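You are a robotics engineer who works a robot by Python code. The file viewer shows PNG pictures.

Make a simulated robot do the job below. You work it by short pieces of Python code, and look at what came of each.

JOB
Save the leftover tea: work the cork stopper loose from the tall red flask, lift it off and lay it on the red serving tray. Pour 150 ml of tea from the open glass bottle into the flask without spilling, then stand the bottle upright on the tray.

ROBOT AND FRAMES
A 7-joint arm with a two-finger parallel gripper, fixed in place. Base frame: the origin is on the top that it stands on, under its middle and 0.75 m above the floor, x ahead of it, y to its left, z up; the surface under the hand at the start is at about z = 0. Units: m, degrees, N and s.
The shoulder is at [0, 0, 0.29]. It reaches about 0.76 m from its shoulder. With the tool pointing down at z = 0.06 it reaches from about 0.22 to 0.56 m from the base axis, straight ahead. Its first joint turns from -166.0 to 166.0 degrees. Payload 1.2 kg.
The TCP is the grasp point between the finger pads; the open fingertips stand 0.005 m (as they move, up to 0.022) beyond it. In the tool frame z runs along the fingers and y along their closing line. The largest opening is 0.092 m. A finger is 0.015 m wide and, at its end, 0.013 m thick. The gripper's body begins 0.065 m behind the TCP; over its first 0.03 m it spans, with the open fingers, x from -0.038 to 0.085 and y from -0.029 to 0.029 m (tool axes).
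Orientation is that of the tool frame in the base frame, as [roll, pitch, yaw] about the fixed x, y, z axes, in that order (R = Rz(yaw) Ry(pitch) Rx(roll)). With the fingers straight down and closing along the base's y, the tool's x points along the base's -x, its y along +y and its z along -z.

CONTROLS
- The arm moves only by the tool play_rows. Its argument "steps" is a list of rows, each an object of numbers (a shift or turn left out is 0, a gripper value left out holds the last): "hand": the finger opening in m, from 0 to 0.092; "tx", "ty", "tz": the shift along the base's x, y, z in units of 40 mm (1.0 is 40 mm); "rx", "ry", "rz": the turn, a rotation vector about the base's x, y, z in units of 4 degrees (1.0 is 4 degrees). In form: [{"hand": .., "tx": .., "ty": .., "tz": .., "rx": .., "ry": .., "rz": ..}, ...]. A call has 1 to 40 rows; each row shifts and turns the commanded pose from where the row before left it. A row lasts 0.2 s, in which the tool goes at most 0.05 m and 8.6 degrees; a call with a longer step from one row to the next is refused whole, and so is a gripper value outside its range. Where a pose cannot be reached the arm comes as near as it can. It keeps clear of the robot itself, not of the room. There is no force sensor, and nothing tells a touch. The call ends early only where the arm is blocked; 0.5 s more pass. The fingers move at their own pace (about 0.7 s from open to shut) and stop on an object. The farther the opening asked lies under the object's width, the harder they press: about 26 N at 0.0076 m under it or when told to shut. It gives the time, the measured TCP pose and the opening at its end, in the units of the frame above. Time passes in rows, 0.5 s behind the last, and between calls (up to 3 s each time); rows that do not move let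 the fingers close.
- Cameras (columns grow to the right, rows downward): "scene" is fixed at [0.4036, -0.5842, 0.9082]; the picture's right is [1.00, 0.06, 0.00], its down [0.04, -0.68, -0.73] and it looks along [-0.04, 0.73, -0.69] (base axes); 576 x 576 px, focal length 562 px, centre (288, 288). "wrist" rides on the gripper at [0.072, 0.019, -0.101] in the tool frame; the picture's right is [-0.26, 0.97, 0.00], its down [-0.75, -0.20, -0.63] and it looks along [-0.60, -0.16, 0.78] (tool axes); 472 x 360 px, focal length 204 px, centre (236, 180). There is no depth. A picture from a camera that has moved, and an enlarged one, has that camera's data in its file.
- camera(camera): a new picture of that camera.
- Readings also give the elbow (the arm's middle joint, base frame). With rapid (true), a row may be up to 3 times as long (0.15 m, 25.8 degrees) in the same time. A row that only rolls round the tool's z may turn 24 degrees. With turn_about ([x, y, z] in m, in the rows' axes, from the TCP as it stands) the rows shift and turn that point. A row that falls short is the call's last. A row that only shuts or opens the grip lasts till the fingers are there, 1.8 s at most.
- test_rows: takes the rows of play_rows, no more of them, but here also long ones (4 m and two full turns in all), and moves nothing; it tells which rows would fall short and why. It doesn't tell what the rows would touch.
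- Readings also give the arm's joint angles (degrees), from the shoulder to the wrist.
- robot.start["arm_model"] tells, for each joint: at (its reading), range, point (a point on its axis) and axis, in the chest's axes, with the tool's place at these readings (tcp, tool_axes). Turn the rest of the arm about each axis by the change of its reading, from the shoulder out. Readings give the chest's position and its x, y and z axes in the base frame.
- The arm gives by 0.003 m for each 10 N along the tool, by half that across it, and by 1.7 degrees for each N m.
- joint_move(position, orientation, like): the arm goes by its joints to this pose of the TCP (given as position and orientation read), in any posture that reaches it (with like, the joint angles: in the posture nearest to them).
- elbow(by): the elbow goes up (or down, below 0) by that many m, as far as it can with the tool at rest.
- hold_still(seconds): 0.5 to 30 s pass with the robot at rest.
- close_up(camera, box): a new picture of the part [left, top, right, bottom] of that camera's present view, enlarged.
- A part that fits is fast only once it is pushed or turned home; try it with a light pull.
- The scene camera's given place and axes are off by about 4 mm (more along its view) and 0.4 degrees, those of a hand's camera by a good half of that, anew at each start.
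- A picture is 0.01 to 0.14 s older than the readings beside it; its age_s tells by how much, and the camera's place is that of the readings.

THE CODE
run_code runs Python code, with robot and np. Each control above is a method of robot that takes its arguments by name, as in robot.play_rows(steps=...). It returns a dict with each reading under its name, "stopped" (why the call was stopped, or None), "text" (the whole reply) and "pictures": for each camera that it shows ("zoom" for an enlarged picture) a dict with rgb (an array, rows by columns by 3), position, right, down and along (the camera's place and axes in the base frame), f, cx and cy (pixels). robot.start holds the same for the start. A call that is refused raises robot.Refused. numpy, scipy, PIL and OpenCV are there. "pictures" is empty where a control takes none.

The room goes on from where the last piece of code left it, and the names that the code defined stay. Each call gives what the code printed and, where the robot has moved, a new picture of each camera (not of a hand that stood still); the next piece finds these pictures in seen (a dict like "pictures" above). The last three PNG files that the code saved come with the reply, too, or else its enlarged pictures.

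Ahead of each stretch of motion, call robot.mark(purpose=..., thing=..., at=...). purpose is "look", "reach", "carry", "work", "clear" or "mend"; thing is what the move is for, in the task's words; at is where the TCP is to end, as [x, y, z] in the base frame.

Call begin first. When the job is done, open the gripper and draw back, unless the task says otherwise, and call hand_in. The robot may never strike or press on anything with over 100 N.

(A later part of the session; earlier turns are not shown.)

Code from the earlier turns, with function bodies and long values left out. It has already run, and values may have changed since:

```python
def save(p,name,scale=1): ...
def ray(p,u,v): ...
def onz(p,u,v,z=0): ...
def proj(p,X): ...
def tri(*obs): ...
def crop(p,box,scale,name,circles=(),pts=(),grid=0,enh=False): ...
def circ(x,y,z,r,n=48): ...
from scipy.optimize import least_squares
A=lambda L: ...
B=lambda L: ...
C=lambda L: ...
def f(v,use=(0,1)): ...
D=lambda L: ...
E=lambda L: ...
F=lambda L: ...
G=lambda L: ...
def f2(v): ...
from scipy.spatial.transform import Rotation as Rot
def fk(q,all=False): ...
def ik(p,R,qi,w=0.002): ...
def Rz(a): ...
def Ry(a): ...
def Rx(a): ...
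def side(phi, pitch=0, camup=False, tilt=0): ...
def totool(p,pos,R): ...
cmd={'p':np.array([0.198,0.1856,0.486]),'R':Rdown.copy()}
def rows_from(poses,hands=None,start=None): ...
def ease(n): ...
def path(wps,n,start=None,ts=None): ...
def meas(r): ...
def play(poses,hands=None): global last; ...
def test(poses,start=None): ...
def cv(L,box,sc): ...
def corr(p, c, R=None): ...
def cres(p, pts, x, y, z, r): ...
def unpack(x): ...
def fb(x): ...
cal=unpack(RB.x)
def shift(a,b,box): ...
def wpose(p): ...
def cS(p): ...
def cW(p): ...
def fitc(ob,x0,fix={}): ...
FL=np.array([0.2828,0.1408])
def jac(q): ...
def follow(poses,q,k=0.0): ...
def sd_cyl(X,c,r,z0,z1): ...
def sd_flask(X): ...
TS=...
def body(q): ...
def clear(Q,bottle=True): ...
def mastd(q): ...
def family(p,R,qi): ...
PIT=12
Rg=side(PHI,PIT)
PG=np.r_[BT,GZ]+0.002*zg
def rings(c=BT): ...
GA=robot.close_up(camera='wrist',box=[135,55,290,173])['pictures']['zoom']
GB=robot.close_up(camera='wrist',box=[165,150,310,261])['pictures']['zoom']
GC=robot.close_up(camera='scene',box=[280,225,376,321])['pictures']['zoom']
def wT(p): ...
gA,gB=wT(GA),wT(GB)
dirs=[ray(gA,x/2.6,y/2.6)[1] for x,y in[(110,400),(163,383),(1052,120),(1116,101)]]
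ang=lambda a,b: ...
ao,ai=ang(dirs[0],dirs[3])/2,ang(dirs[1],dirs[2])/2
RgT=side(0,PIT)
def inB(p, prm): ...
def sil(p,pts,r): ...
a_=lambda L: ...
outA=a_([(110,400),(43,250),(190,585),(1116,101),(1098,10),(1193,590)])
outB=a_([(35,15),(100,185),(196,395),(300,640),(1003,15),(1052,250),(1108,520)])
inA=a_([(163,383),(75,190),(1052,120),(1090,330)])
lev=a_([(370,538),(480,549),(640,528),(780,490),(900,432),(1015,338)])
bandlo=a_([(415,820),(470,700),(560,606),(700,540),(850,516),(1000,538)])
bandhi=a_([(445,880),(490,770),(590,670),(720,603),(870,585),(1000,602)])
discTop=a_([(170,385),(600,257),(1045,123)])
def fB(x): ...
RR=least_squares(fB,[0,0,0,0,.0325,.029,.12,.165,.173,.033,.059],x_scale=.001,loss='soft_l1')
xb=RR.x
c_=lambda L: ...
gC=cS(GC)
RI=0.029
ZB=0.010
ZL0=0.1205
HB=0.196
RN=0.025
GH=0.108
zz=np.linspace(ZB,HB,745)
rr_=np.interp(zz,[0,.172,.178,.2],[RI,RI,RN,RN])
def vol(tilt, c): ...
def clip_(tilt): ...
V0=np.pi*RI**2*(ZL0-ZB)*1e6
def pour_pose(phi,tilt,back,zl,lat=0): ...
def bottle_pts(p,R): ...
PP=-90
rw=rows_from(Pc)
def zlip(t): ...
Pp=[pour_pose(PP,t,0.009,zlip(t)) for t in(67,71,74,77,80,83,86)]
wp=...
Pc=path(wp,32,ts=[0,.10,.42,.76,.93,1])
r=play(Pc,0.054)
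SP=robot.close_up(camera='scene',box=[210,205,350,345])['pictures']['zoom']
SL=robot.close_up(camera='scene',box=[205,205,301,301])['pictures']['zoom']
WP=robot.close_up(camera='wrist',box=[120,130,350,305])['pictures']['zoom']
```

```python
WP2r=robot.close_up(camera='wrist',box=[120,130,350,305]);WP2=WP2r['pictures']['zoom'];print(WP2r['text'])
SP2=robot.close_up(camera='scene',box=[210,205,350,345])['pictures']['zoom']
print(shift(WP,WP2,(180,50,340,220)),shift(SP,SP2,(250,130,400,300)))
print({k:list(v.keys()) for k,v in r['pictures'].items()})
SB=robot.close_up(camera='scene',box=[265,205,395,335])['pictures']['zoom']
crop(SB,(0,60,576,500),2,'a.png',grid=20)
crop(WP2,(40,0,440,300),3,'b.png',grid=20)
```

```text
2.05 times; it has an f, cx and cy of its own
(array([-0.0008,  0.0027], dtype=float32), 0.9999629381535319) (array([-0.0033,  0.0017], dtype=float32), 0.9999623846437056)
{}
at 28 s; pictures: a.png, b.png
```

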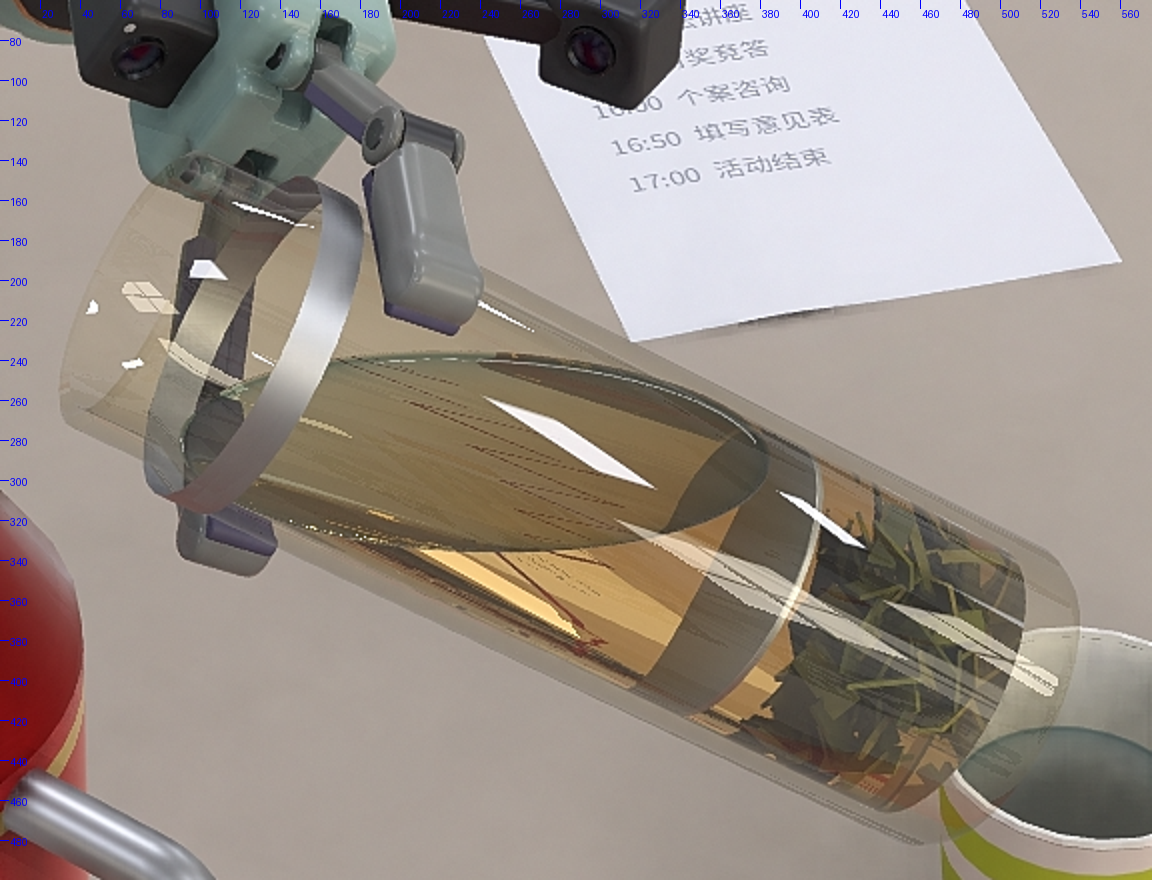

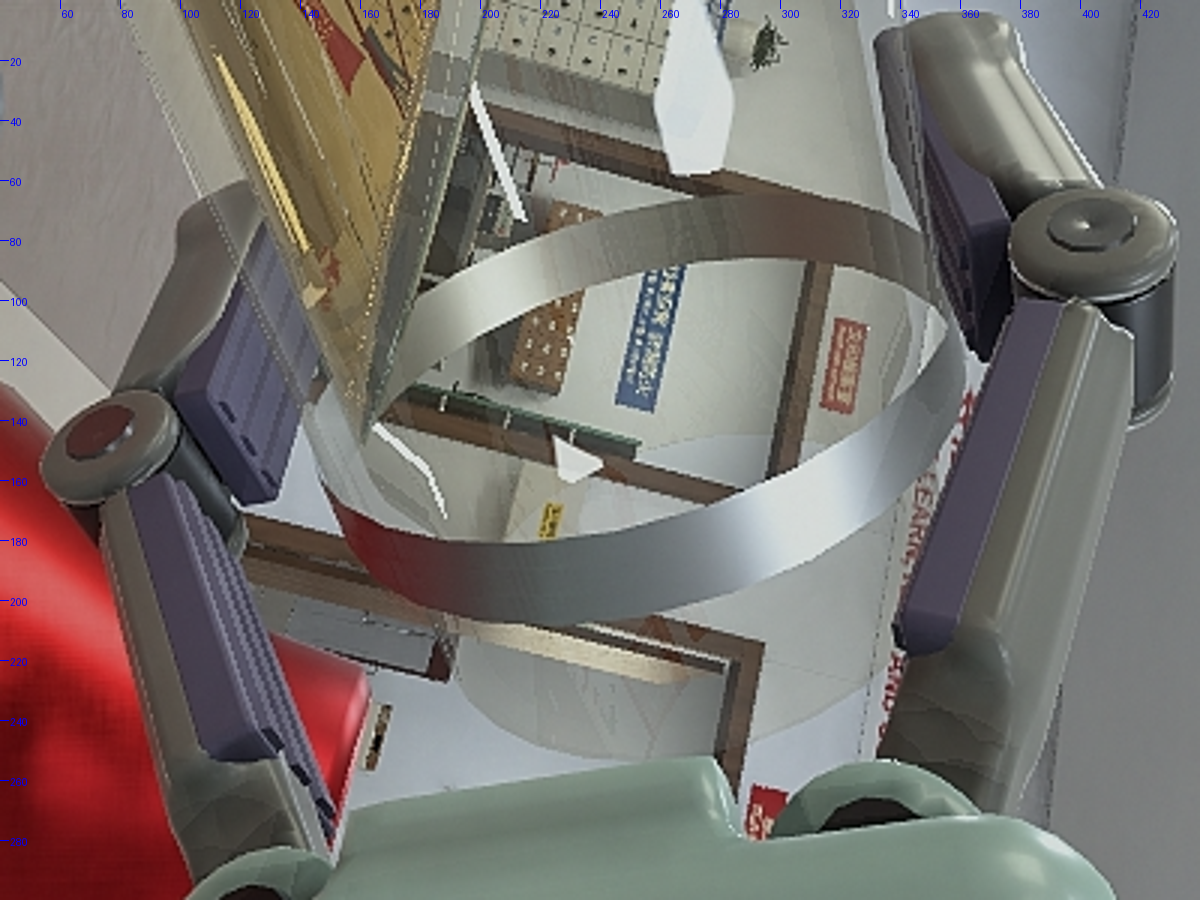

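```python
def pose_avg(*pics):
    return np.mean([wpose(p)[0] for p in pics],0),wpose(pics[0])[1]
pN,RN_=wpose(WP2);print(pN,cmd['p'],np.degrees(Rot.from_matrix(RN_@cmd['R'].T).as_rotvec()))
def inB(p,prm):
    Q=Rot.from_rotvec([prm[3],prm[4],0]).as_matrix()@RgT
    o=dict(p);o['position']=Q@p['position']+np.array(prm[:3])
    for k in('right','down','along'):o[k]=Q@p[k]
    return o
WF=seen['wrist']
w_=lambda L:cv(L,(40,0),3);s_=lambda L:cv(L,(0,60),2)
wB=wT(WP2);sB=totool(cS(SB),cmd['p']+[0,0,-0.0008],RN_)
bl=w_([(420,295),(520,245),(650,207),(780,194),(880,212),(345,505),(420,537),(510,544),(640,522),(780,474),(880,415)])
bh=w_([(440,355),(540,297),(650,266),(790,257),(880,274),(375,585),(450,616),(540,624),(680,603),(810,560),(910,487)])
lp=w_([(470,705),(530,744),(620,759),(760,735),(860,685)])
ow=w_([(140,40),(205,190),(290,375),(880,5),(918,200)])
sbl=s_([(362,235),(350,310),(310,400),(260,480),(225,512)]);sbh=s_([(323,215),(305,295),(265,380),(215,455)])
sdisc=s_([(815,470),(818,520),(790,600),(745,675),(700,713)]);sbase=s_([(1062,570),(1080,630),(1060,710),(1010,795),(950,840)])
so=s_([(520,283),(760,407),(1030,545),(300,537),(600,685),(880,827)])
def fN(x):
    A_,B_=inB(wB,x[:5]),inB(dict(sB,position=sB['position']+x[5:8]),x[:5])
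    r=list(cres(A_,bl,0,0,.1660,.0328))+list(cres(A_,bh,0,0,.1749,.0328))+list(cres(A_,lp,0,0,x[8],.0289))+list(sil(A_,ow,.0324)/3e-4)
    r+=list(cres(B_,sbl,0,0,.1660,.0328))+list(cres(B_,sbh,0,0,.1749,.0328))+list(cres(B_,sdisc,0,0,.0595,.029))+list(cres(B_,sbase,0,0,x[9],.032))+list(sil(B_,so,.0324)/4e-4)
    r+=list(x[5:8]/0.002)
    return np.array(r)
RR=least_squares(fN,[0,0,.153,0,0,0,0,0,.196,0],x_scale=.001,loss='soft_l1');xn=RR.x;print(xn,np.degrees(xn[3:5]),np.std(RR.fun))
prm=xn[:5]
RG=[(0,0,.001,.0324),(0,0,.0595,.029),(0,0,.166,.0328),(0,0,.1749,.0328),(0,0,.196,.0289)]
crop(inB(dict(sB,position=sB['position']+xn[5:8]),prm),(0,60,576,500),2,'a.png',circles=RG)
crop(inB(wB,prm),(40,0,440,300),3,'b.png',circles=RG)
```

```text
[0.3844 0.1423 0.2856] [0.3845 0.1408 0.2881] [ 0.1678  0.1379 -0.16  ]
[-0.0008  0.0006  0.1563  0.0093 -0.0072 -0.0003 -0.0007  0.0016  0.1954 -0.0009] [ 0.5343 -0.4137] 1.7759477346120316
at 28 s; pictures: a.png, b.png
```

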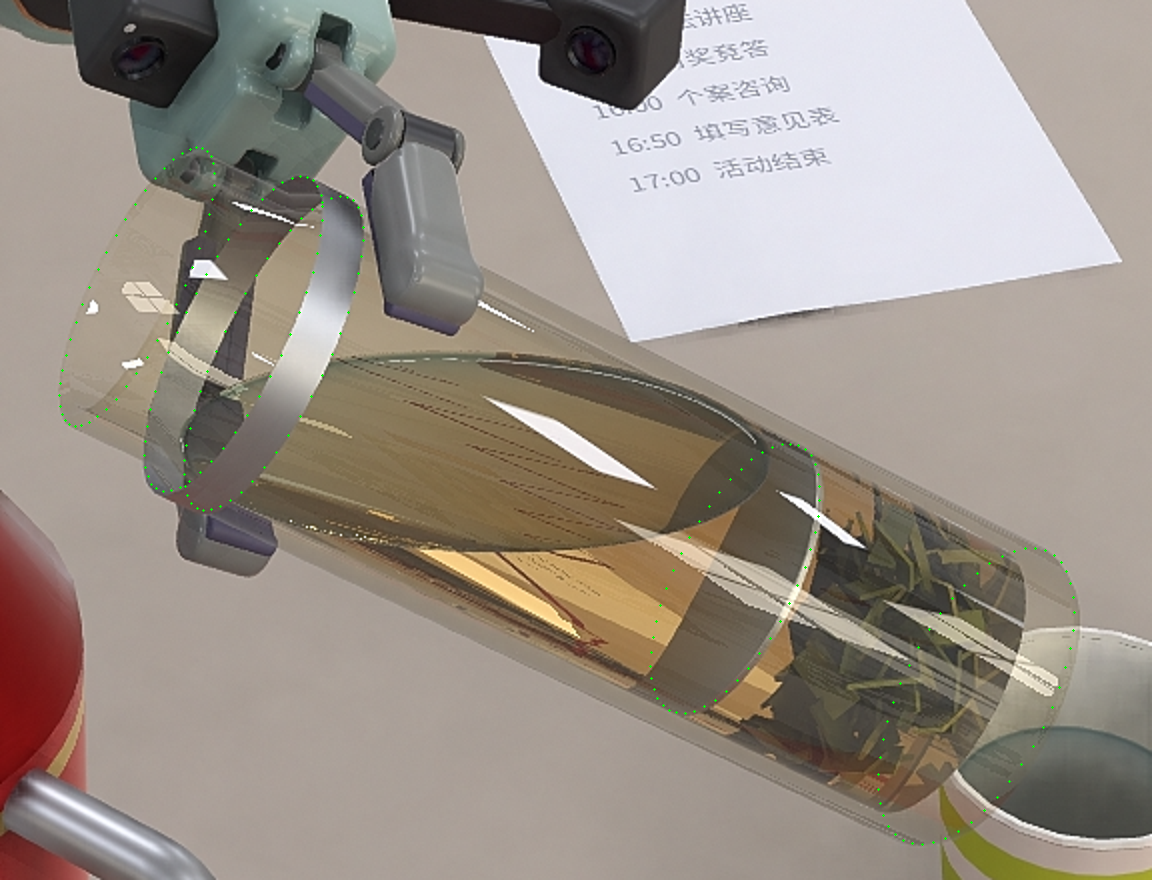

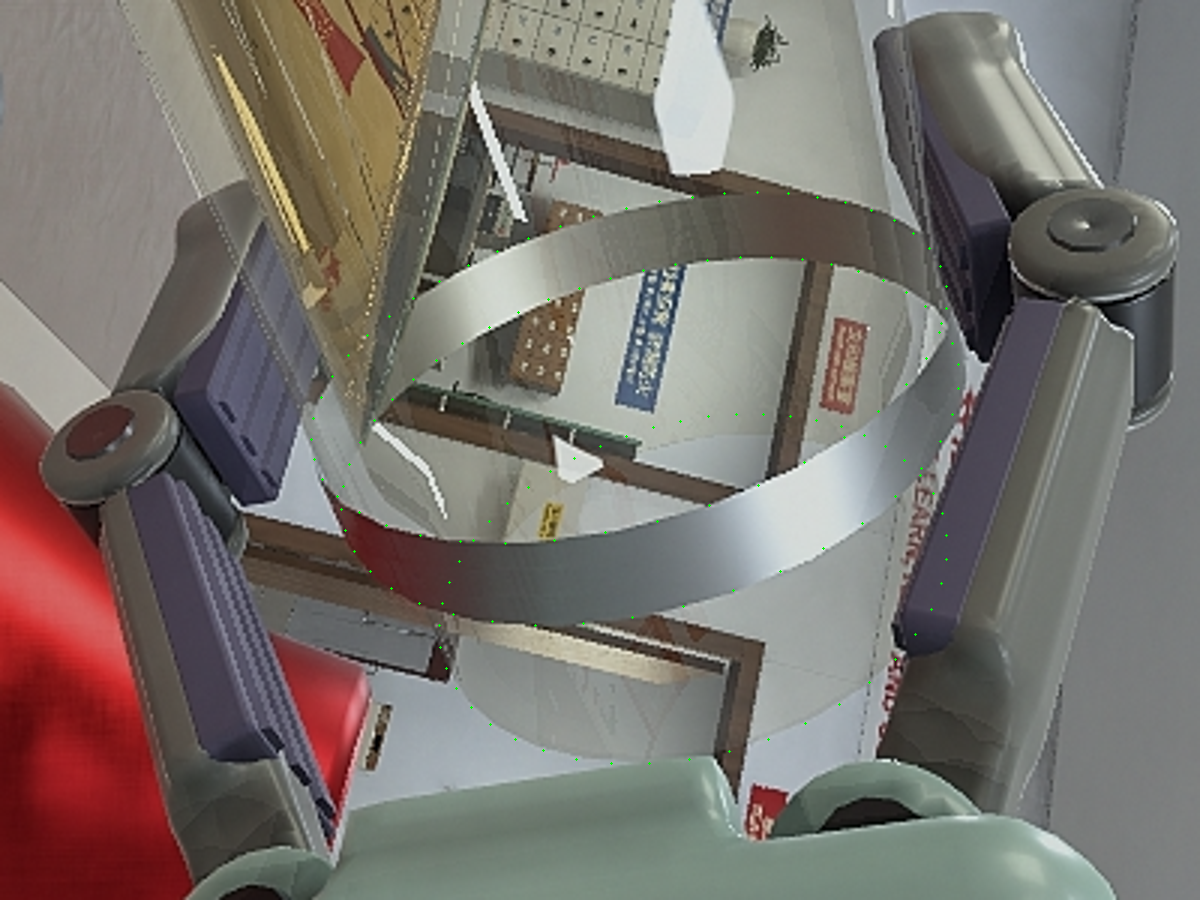

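```python
def outline(tilt,c,n=200,yaw=0):
    # level's edge on the inner wall, bottle frame (mouth leans toward -y, so up is +y)
    t=np.radians(tilt);z=np.linspace(ZB,HB,n*3);r_=np.interp(z,zz,rr_)
    y=(c-z*np.cos(t))/np.sin(t);ok=np.abs(y)<r_
    z,r_,y=z[ok],r_[ok],y[ok];x=np.sqrt(r_**2-y**2)
    return np.vstack([np.c_[x,y,z],np.c_[-x,y,z][::-1]])
from scipy.optimize import brentq
def cfor(tilt,V):return brentq(lambda c:vol(tilt,c)-V,-0.05,0.25)
def dist_to(p,pts,X):
    P=proj(p,X);a,b=P,np.roll(P,-1,0);out=[]
    for q in pts:
        d=b-a;t=np.clip(((q-a)*d).sum(1)/np.maximum((d*d).sum(1),1e-12),0,1);e=q-(a+d*t[:,None]);i=np.linalg.norm(e,axis=1).argmin()
        out.append(np.linalg.norm(e[i])*np.sign(d[i,0]*e[i,1]-d[i,1]*e[i,0]))
    return np.array(out)
sBB=inB(dict(sB,position=sB['position']+xn[5:8]),prm);wBB=inB(wB,prm)
sl=s_([(345,358),(450,352),(560,362),(680,393),(745,428),(767,465),(735,505),(650,536),(520,551),(400,545),(290,515),(183,445),(215,400)])
R_=least_squares(lambda x:dist_to(sBB,sl,outline(x[0],x[1])),[60,cfor(60,V0)],x_scale=[1,.001],diff_step=1e-3);print('scene: tilt,V',R_.x[0],vol(*R_.x),np.std(R_.fun))
crop(sBB,(0,60,576,500),2,'a.png',circles=[outline(*R_.x)[::8]])
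crop(inB(wT(WF),prm),(130,0,330,260),4,'b.png',circles=[outline(*R_.x)[::8]])
for uv in w_([(103,428),(1090,225)]):
    o,d=ray(wB,*uv);print('knuckle',o+d*(0.012-o[0])/d[0])
for uv in w_([(40,465),(1178,235),(180,235),(1020,30)]):
    o,d=ray(wB,*uv);print('outer',o+d*(0.009-o[0])/d[0])
# flask profile from the scene's silhouette
fS=cS(SL)
for uv in [(121,335),(112,365),(112,400),(85,440),(55,483),(42,512),(316,330),(324,360),(330,385),(360,415),(395,455),(415,495)]:
    o,d=ray(fS,*uv);t=((FL-o[:2])@d[:2])/(d[:2]@d[:2]);X=o+d*t;print(uv,round(np.linalg.norm(X[:2]-FL),4),round(X[2],4))
```

```text
scene: tilt,V 59.13240265910348 292.6793200467119 1.4409869357000378
knuckle [ 0.012  -0.0389 -0.0262]
knuckle [ 0.012   0.0394 -0.026 ]
outer [ 0.009  -0.0466 -0.0257]
outer [ 0.009   0.0458 -0.0255]
outer [ 0.009  -0.0424  0.0061]
outer [0.009  0.0434 0.0086]
(121, 335) 0.0265 0.2865
(112, 365) 0.0299 0.2759
(112, 400) 0.0309 0.2628
(85, 440) 0.0399 0.2489
(55, 483) 0.0499 0.2341
(42, 512) 0.0547 0.2236
(316, 330) 0.0286 0.2834
(324, 360) 0.0304 0.2721
(330, 385) 0.0318 0.2625
(360, 415) 0.0402 0.2508
(395, 455) 0.05 0.2352
(415, 495) 0.0556 0.2192
at 28 s; pictures: a.png, b.png
```

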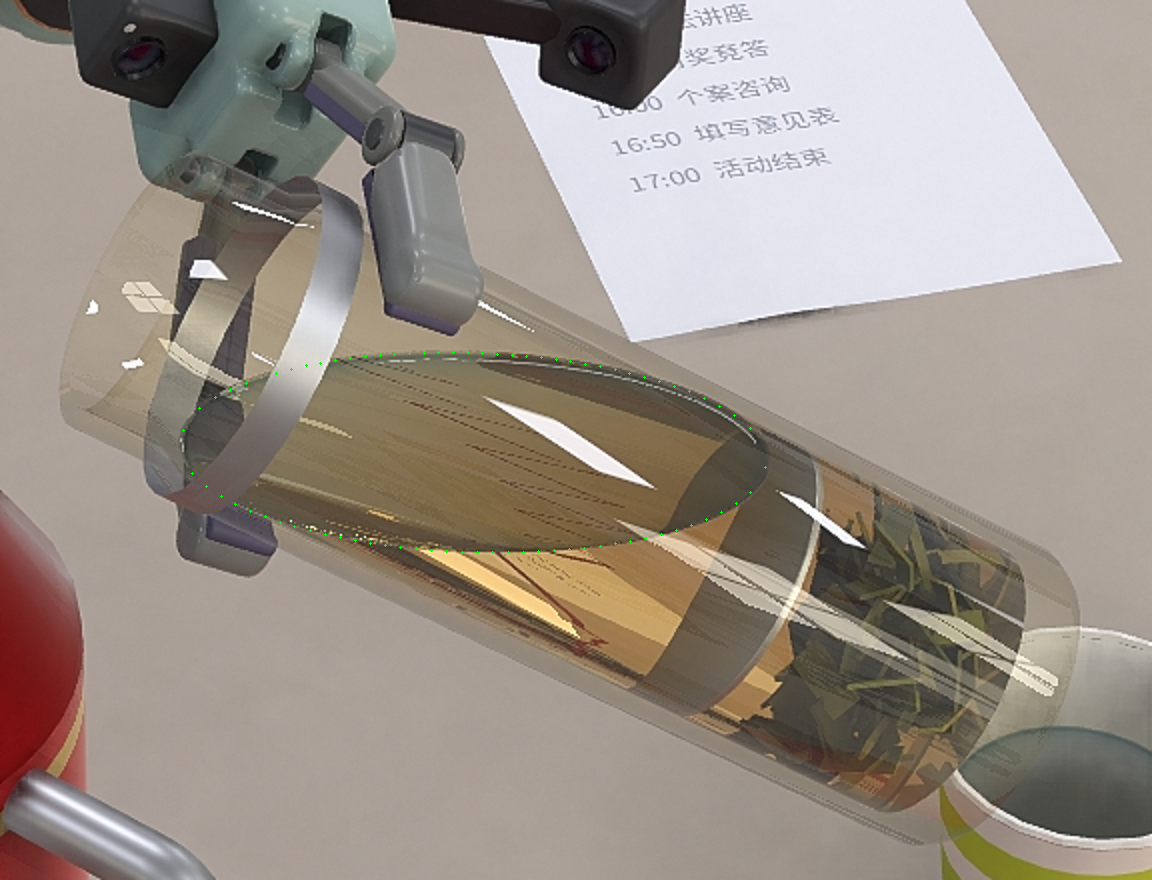

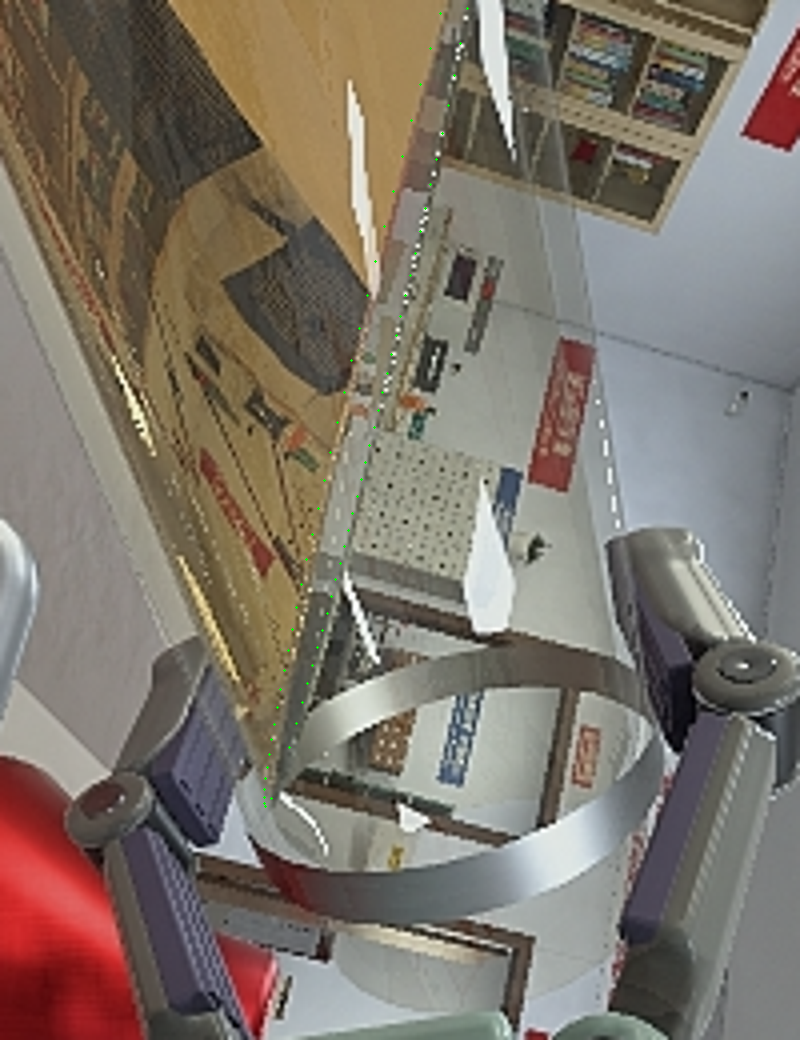

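```python
Vstart=vol(*R_.x)
QH=Rot.from_rotvec([prm[3],prm[4],0]).as_matrix()@RgT;OH=np.array(prm[:3])
DT=0.33 # extra tilt to command
def pour_pose(phi,tilt,back,zl,lat=0):
    Rb=Rz(phi)@Rx(tilt+DT);m=Rz(phi)@np.array([0,-1.,0]);l=Rz(phi)@np.array([1.,0,0])
    lip=np.r_[FL,zl+0.0012]-m*back+l*lat
    o=lip-Rb@np.array([0,-0.029,HB])
    return o+Rb@OH,Rb@QH
def bottle_pts(p,R):
    Rb=R@QH.T
    X=np.vstack([circ(0,0,z,r_,48) for z,r_ in [(z,.033) for z in np.arange(0,.176,.00625)]+[(.18,.029),(.185,.029),(.19,.029),(.196,.029)]])
    return p+(X-OH)@Rb.T
prof=np.array([(0,.277),(.027,.277),(.030,.274),(.0315,.26),(.034,.254),(.0565,.212),(.0565,0)])
def sd_fl(X):
    q=np.c_[np.linalg.norm(X[:,:2]-FL,axis=1),X[:,2]];d=np.full(len(X),9.)
    for a,b in zip(prof[:-1],prof[1:]):
        t=np.clip((q-a)@(b-a)/((b-a)@(b-a)),0,1);d=np.minimum(d,np.linalg.norm(q-a-t[:,None]*(b-a),axis=1))
    ins=(q[:,1]<.277)&(q[:,0]<np.interp(q[:,1],prof[::-1,1][:-1],prof[::-1,0][:-1]))
    d=np.where(ins,-d,d)
    for t in(.065,.08,.09,.1):d=np.minimum(d,sd_cyl(X,FL+t*np.array([np.cos(-.54),np.sin(-.54)]),.009,0,.21))
    return d
def box(x,y,z,n=5):return np.array([(a,b,c) for a in np.linspace(*x,n) for b in np.linspace(*y,3) for c in np.linspace(*z,2*n)])
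GP=np.vstack([box((-.008,.008),(-.0445,-.0315),(-.025,.014)),[(x,-.039+.008*np.cos(a),-.026+.008*np.sin(a)) for x in(-.012,0,.012) for a in np.linspace(0,6.28,12)],
  [(x,-.046+.022*t,-.03-.05*t) for x in(-.009,.009) for t in np.linspace(0,1,8)],box((-.04,.03),(-.04,.04),(-.11,-.06))])
for t in(66,72,77,81):
    for zl in(.297,.300,.303,.306):
        p_,R_w=pour_pose(PP,t,0.010,zl);p_=p_-[0,0,.0012]
        print(t,zl,round(sd_fl(bottle_pts(p_,R_w)).min(),4),round(sd_fl(p_+GP@R_w.T).min(),4),end=' | ')
    print()
def zlip(t):return np.interp(t,[60,66,72,81],[0.306,0.302,0.299,0.295])
P1=path([pour_pose(PP,63,0.028,0.308),pour_pose(PP,67.5,0.010,zlip(67.5))],10)
print([round(sd_fl(p+GP@R.T).min(),4) for p,R in P1],[round(sd_fl(bottle_pts(p,R)).min(),4) for p,R in P1])
test(P1+[pour_pose(PP,t,0.010,zlip(t)) for t in np.arange(68,86,1)])
print(P1[-1][0],cmd['p'])
```

```text
66 0.297 0.0079 0.0018 | 66 0.3 0.0105 0.0028 | 66 0.303 0.013 0.004 | 66 0.306 0.0157 0.0061 | 
72 0.297 0.01 0.0041 | 72 0.3 0.0129 0.0054 | 72 0.303 0.0159 0.0072 | 72 0.306 0.0186 0.0093 | 
77 0.297 0.0118 0.0063 | 77 0.3 0.0147 0.0075 | 77 0.303 0.0177 0.0095 | 77 0.306 0.0207 0.0116 | 
81 0.297 0.0133 0.0079 | 81 0.3 0.0162 0.0093 | 81 0.303 0.0191 0.0113 | 81 0.306 0.0221 0.0134 | 
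[np.float64(0.0304), np.float64(0.0309), np.float64(0.0298), np.float64(0.0259), np.float64(0.0219), np.float64(0.0172), np.float64(0.0126), np.float64(0.0087), np.float64(0.0057), np.float64(0.0046)] [np.float64(0.0241), np.float64(0.0246), np.float64(0.0267), np.float64(0.0297), np.float64(0.0287), np.float64(0.0245), np.float64(0.0202), np.float64(0.0168), np.float64(0.0144), np.float64(0.0133)]
would fall short: row 7, 8, 9 (row 7: the arm would meet the robot's body; short by 0.006 m and 2.0 degrees; no clear posture reaches the last pose from here; it does with the tool turned by [-11.0, -2.0, -10.0] degrees about the base axes)
[0.3407 0.1416 0.3149] [0.3845 0.1408 0.2881]
at 28 s; pictures: scene, wrist
```

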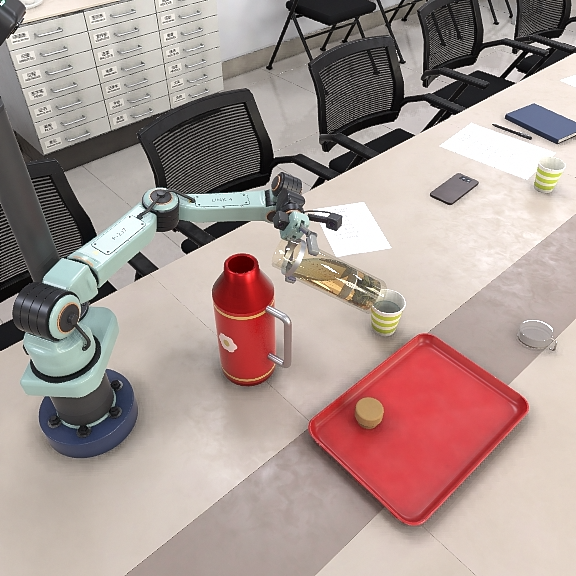

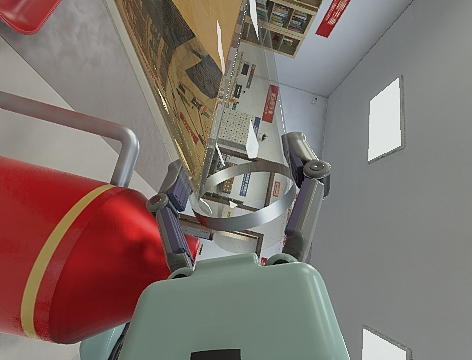

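```python
def zlip(t):return np.interp(t,[60,66,72,81],[0.308,0.304,0.300,0.296])
qn=np.array(last['joint angles'])
for phi in(-95,-100,-105,-110,-115,-120):
  for extra in(0,-0.015):
    P1=path([pour_pose((phi-90)/2-2,63,0.030,0.308),pour_pose(phi,67.5,0.010+extra,zlip(67.5))],10)
    Pp=[pour_pose(phi,t,0.010+extra,zlip(t)) for t in np.r_[np.arange(68,86,1.5),82,78,74,70,66,62]]
    print(phi,extra,end=' ');test(P1+Pp)
  Q=follow(P1+Pp,qn,0.1);print('    ',Q[9].round(0),Q[19].round(0),round(mastd(Q[9]),3),round(mastd(Q[19]),3))
print(mastd(qn))
```

```text
-95 0 every row is in reach
-95 -0.015 would fall short: row 7 (row 7: the arm would meet the robot's body; short by 0.009 m and 1.0 degrees; no clear posture reaches the last pose from here; it does with the tool turned by [13.0, 2.0, -7.0] degrees about the base axes)
     [-84.  86. -83.  79.  59.  88. 106.] [-85.  87. -83.  80.  61.  86. 118.] 0.062 0.06
-100 0 every row is in reach
-100 -0.015 every row is in reach
     [-81.  90. -90.  77.  52.  95. 107.] [-82.  92. -91.  78.  54.  94. 119.] 0.068 0.066
-105 0 every row is in reach
-105 -0.015 every row is in reach
     [-78.  93. -95.  74.  46. 102. 109.] [-79.  95. -97.  76.  46. 100. 121.] 0.073 0.071
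-110 0 every row is in reach
-110 -0.015 every row is in reach
     [ -75.   95. -100.   72.   39.  107.  111.] [ -76.   97. -101.   74.   38.  105.  125.] 0.079 0.077
-115 0 every row is in reach
-115 -0.015 every row is in reach
     [ -72.   97. -103.   70.   34.  111.  114.] [ -73.   98. -104.   72.   32.  110.  128.] 0.082 0.081
-120 0 every row is in reach
-120 -0.015 every row is in reach
     [ -69.   97. -106.   68.   29.  115.  117.] [ -70.   99. -107.   70.   26.  114.  132.] 0.086 0.084
0.08203788871735554
at 28 s; pictures: scene, wrist
```

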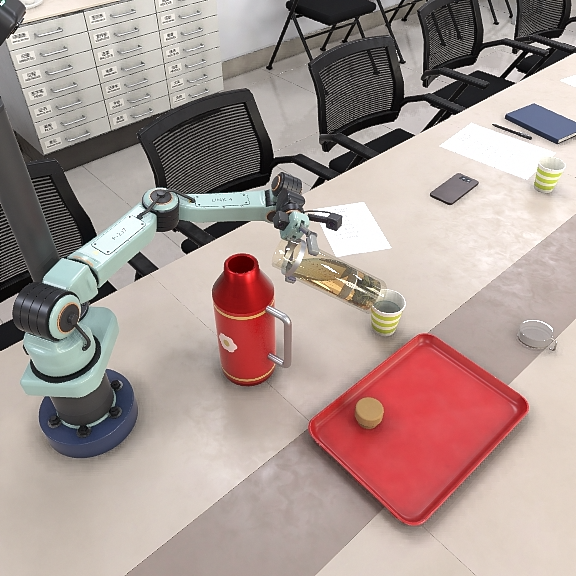

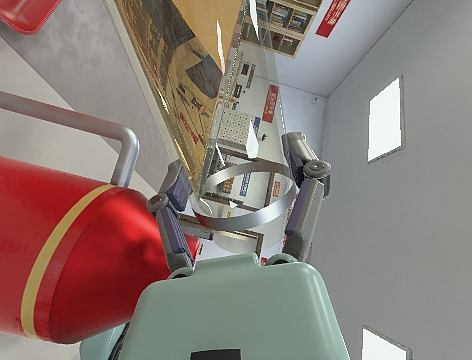

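```python
PP=-104
P1=path([pour_pose(-98,62.5,0.034,0.308),pour_pose(PP,66,0.010,zlip(66))],11)
print([round(float(sd_fl(p+GP@R.T).min()),4) for p,R in P1],[round(float(sd_fl(bottle_pts(p,R)).min()),4) for p,R in P1])
robot.mark(purpose='carry',thing='glass bottle',at=P1[-1][0].tolist())
r=play(P1,0.0)
def look():
    global SL,SB,WP
    SL=robot.close_up(camera='scene',box=[205,205,301,301])['pictures']['zoom']
    SB=robot.close_up(camera='scene',box=[230,200,365,335])['pictures']['zoom']
    WP=robot.close_up(camera='wrist',box=[120,130,350,305])['pictures']['zoom']
look()
print(shift(WP2,WP,(180,160,330,215)))
def lipw(r_=0.025):
    p,R=cmd['p']-[0,0,.0012],meas(last)[1];return p+(np.array([0,-r_,HB])-OH)@(R@QH.T).T
L=lipw();print('lip',L,L[:2]-FL)
crop(cS(SL),(80,100,480,500),2.5,'a.png',circles=[(FL[0],FL[1],.2755,.022)],pts=[L,np.r_[L[:2],.276]])
crop(cW(WP),(40,80,340,330),3.5,'b.png',circles=[(FL[0],FL[1],.277,.027)],pts=[L,np.r_[L[:2],.276]])
crop(SB,(0,0,576,576),1.5,'c.png')
```

```text
[0.0307, 0.0318, 0.0328, 0.0304, 0.0273, 0.0235, 0.0185, 0.0135, 0.0095, 0.0066, 0.0055] [0.0244, 0.0254, 0.0279, 0.0307, 0.033, 0.0301, 0.0253, 0.0208, 0.0178, 0.0158, 0.015]
t 30.7 stopped None pos [0.3407 0.1281 0.3164] err [0.0012 0.0006 0.    ] rot err [-0.18  0.17  0.01] gap 0.063 q [-72.3, 96.2, -99.7, 68.6, 56.0, 105.4, 94.0]
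(array([-4.0051,  1.36  ], dtype=float32), 0.7931446957035935)
lip [0.294  0.138  0.3078] [ 0.0112 -0.0028]
at 31 s; pictures: scene, wrist, a.png, b.png, c.png
```

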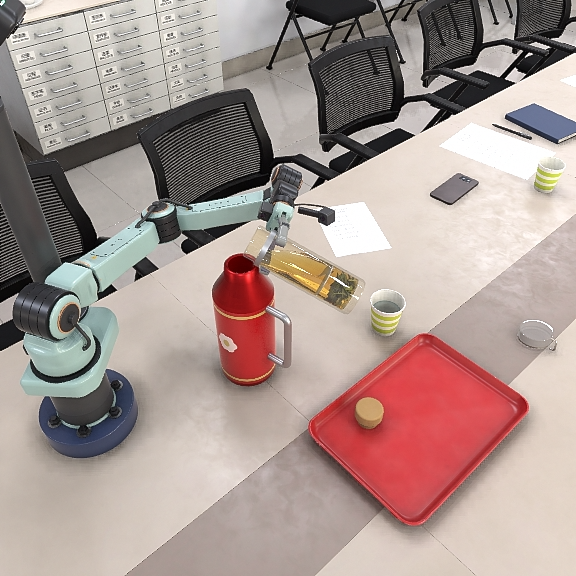

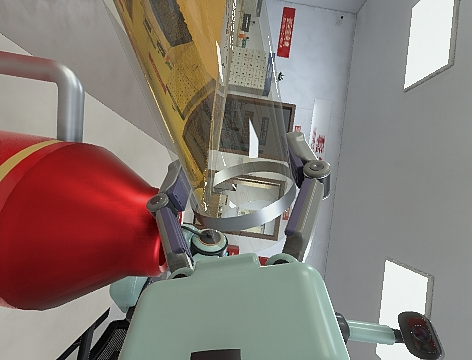

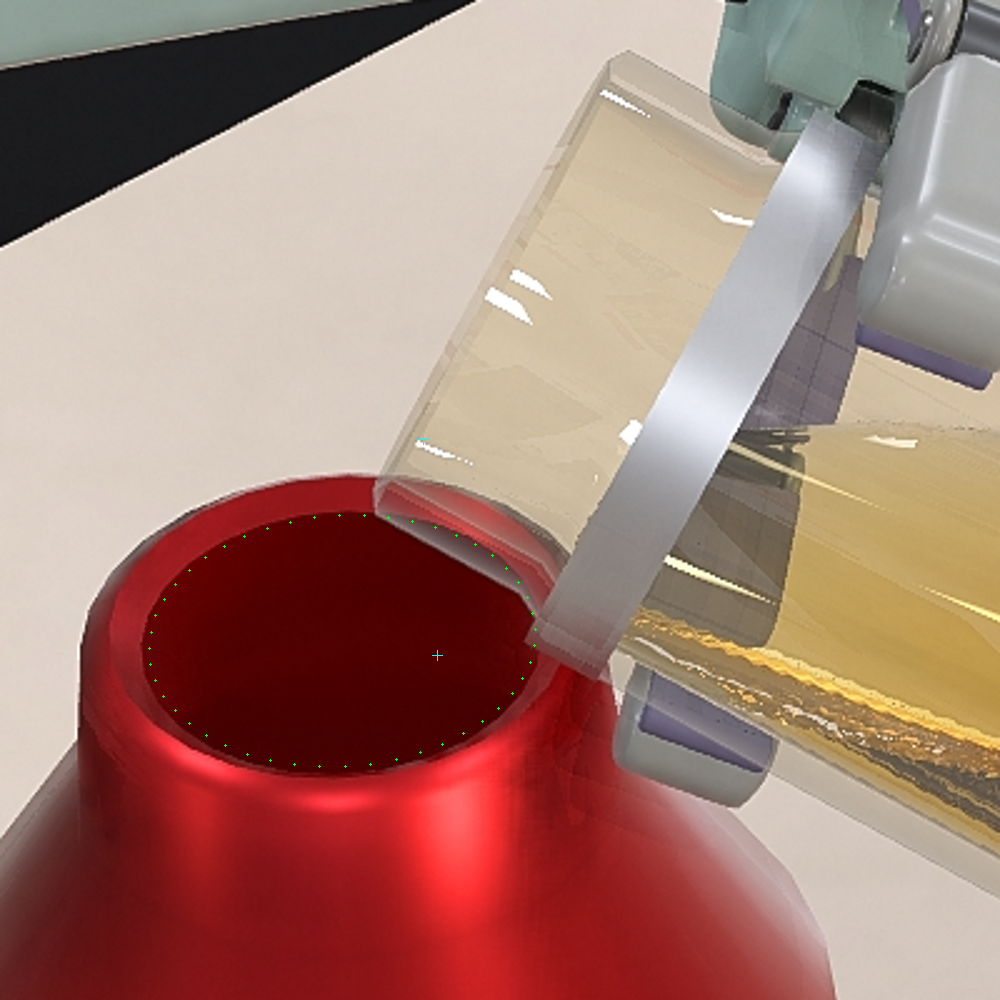

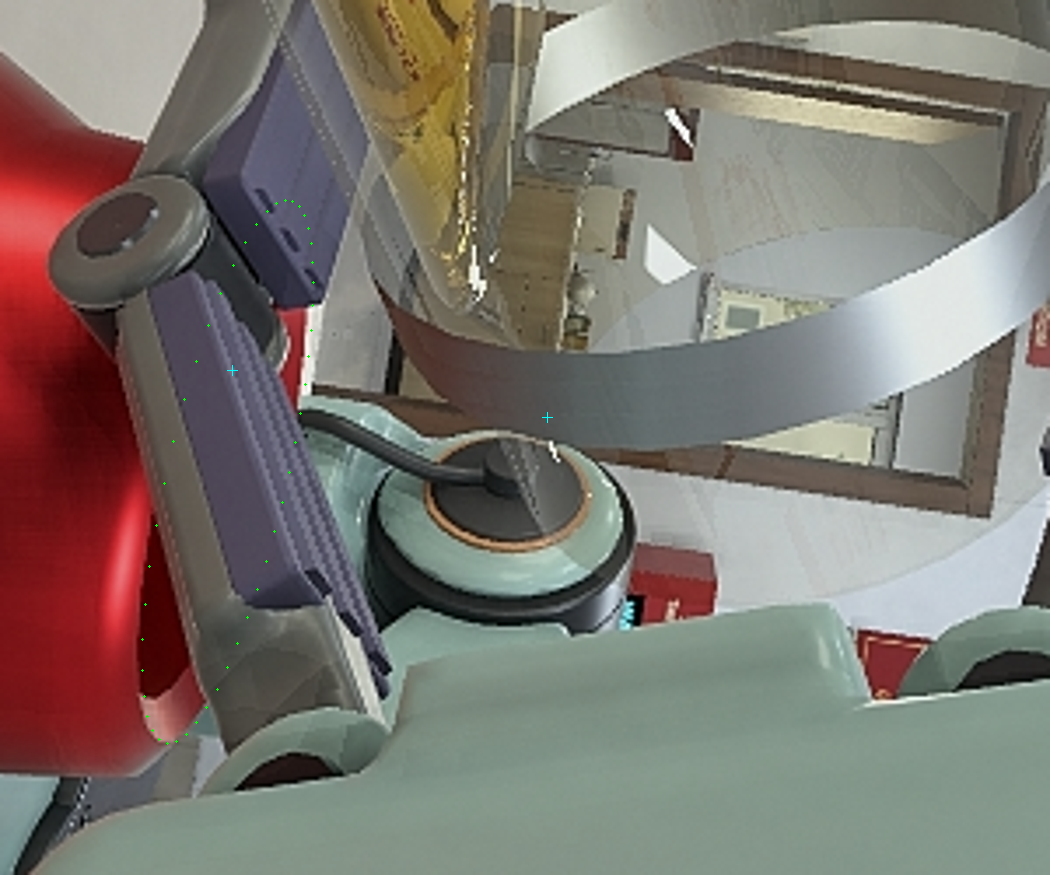

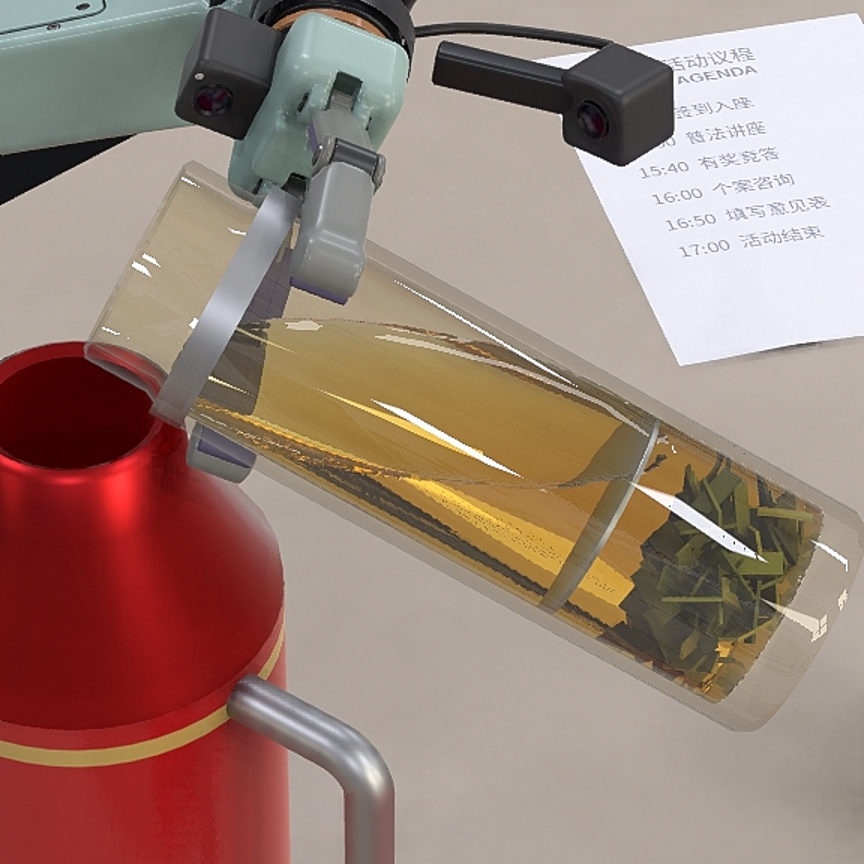

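```python
look()
def ringsW(p,R,RG=RG):
    return [p+(circ(*c)-OH)@(R@QH.T).T for c in RG]
pA,RA=cmd['p']-[0,0,.0012],meas(last)[1]
print(wpose(WP)[0]-cmd['p'])
crop(cS(SL),(80,100,480,500),2.5,'a.png',circles=[(FL[0],FL[1],.2755,.022)]+ringsW(pA,RA),pts=[L,np.r_[L[:2],.276]])
sBB=inB(totool(cS(SB),pA,RA),prm)
crop(sBB,(40,90,576,500),2,'b.png',circles=RG+[outline(66,cfor(66,Vstart))[::8]])
crop(inB(wT(WP),prm),(40,0,440,300),3,'c.png',circles=RG+[outline(66,cfor(66,Vstart))[::8]])
```

```text
[ 0.0009  0.0004 -0.0005]
at 31 s; pictures: a.png, b.png, c.png
```

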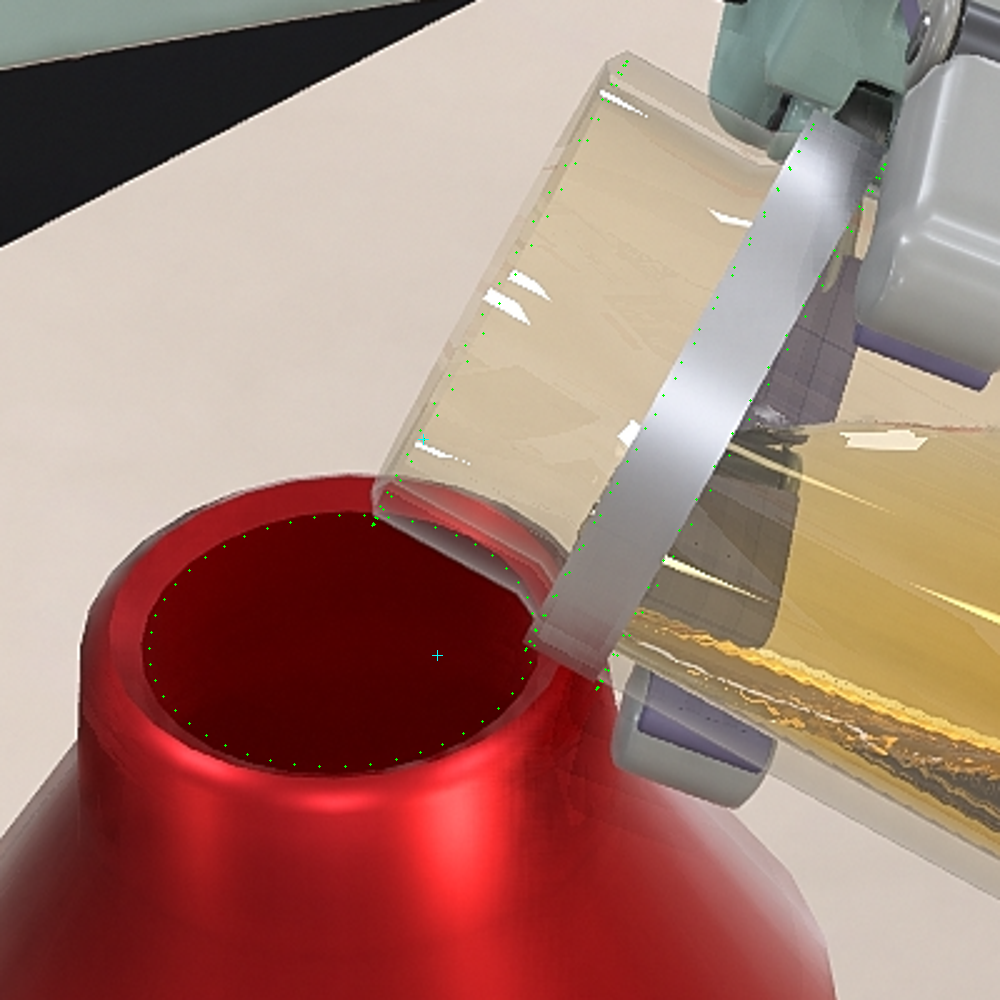

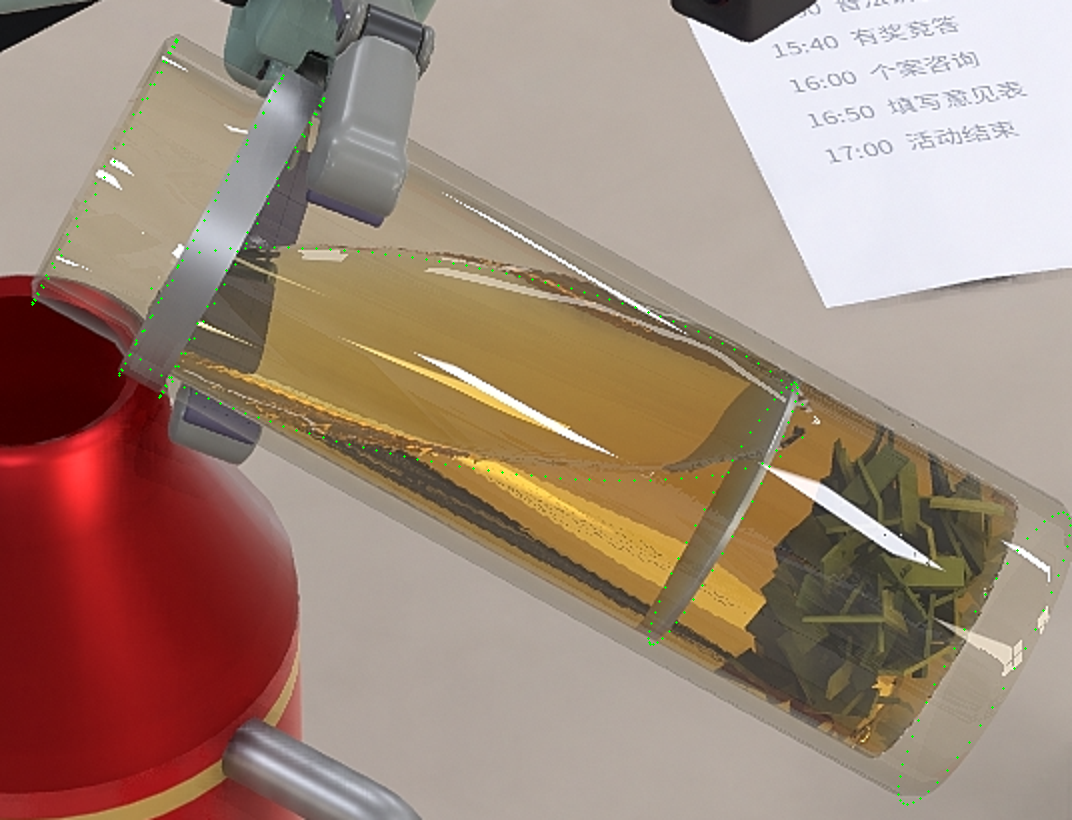

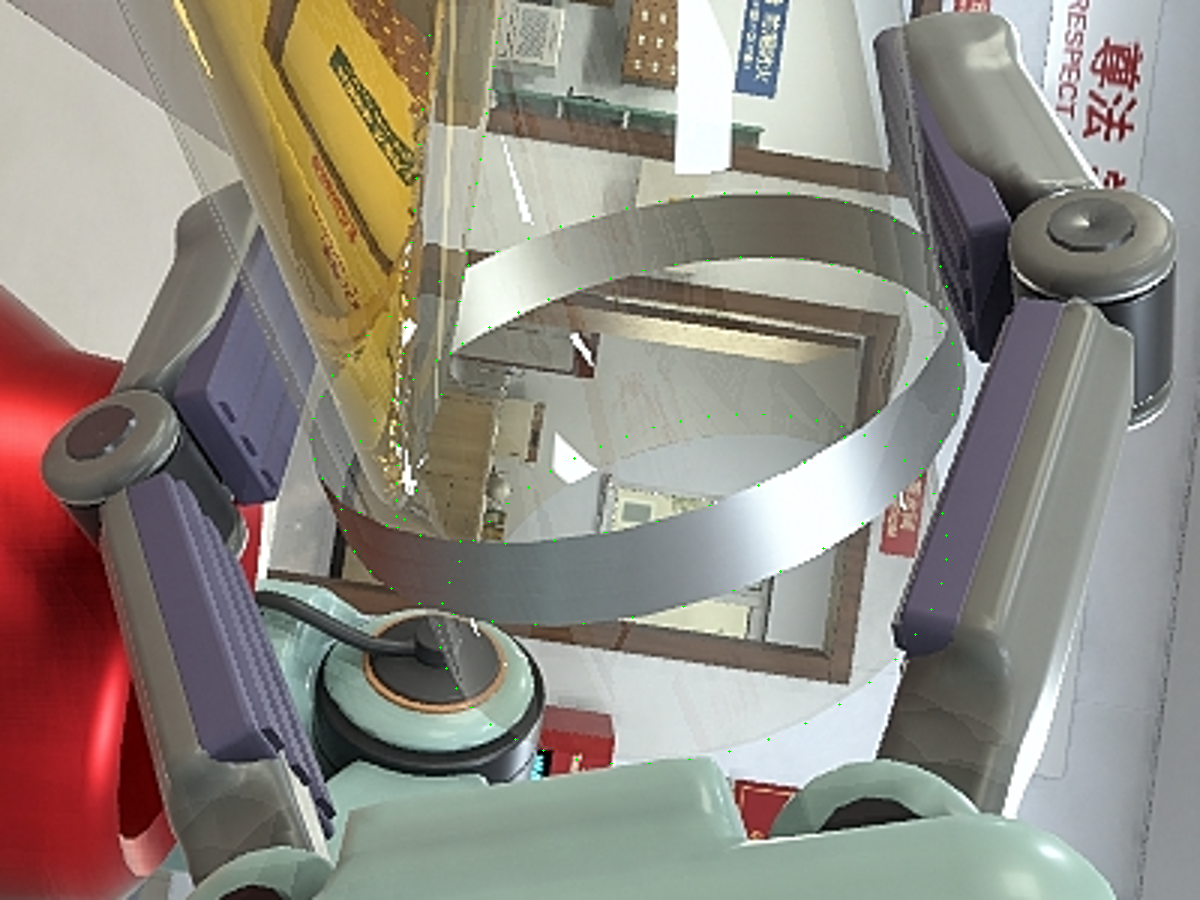

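```python
ts_=[66.3,66.9,67.5,68.1,68.7,69.2,69.7,70.1,70.5]+list(np.arange(70.8,75.01,0.28))
def zlip(t):return np.interp(t,[60,66,72,81],[0.308,0.304,0.299,0.2945])
Pp=[pour_pose(PP,t,0.010,zlip(t)) for t in ts_];TILT=ts_[-1];print(len(Pp),TILT)
print(min(float(sd_fl(p+GP@R.T).min()) for p,R in Pp))
test(Pp+[pour_pose(PP,t,0.010,zlip(t)) for t in (77,79,81,83,76,70,64)])
robot.mark(purpose='work',thing='glass bottle',at=pour_pose(PP,81,0.010,zlip(81))[0].tolist())
r=play(Pp,0.0)
look()
```

```text
25 75.00000000000001
0.005456544287499842
every row is in reach
t 36.7 stopped None pos [0.3383 0.1288 0.3173] err [ 0.0011  0.0008 -0.    ] rot err [-0.1  -0.24 -0.22] gap 0.063 q [-73.1, 97.0, -99.6, 69.9, 57.6, 104.0, 101.6]
at 37 s; pictures: scene, wrist, 116_zoom.png, 117_zoom.png, 118_zoom.png
```

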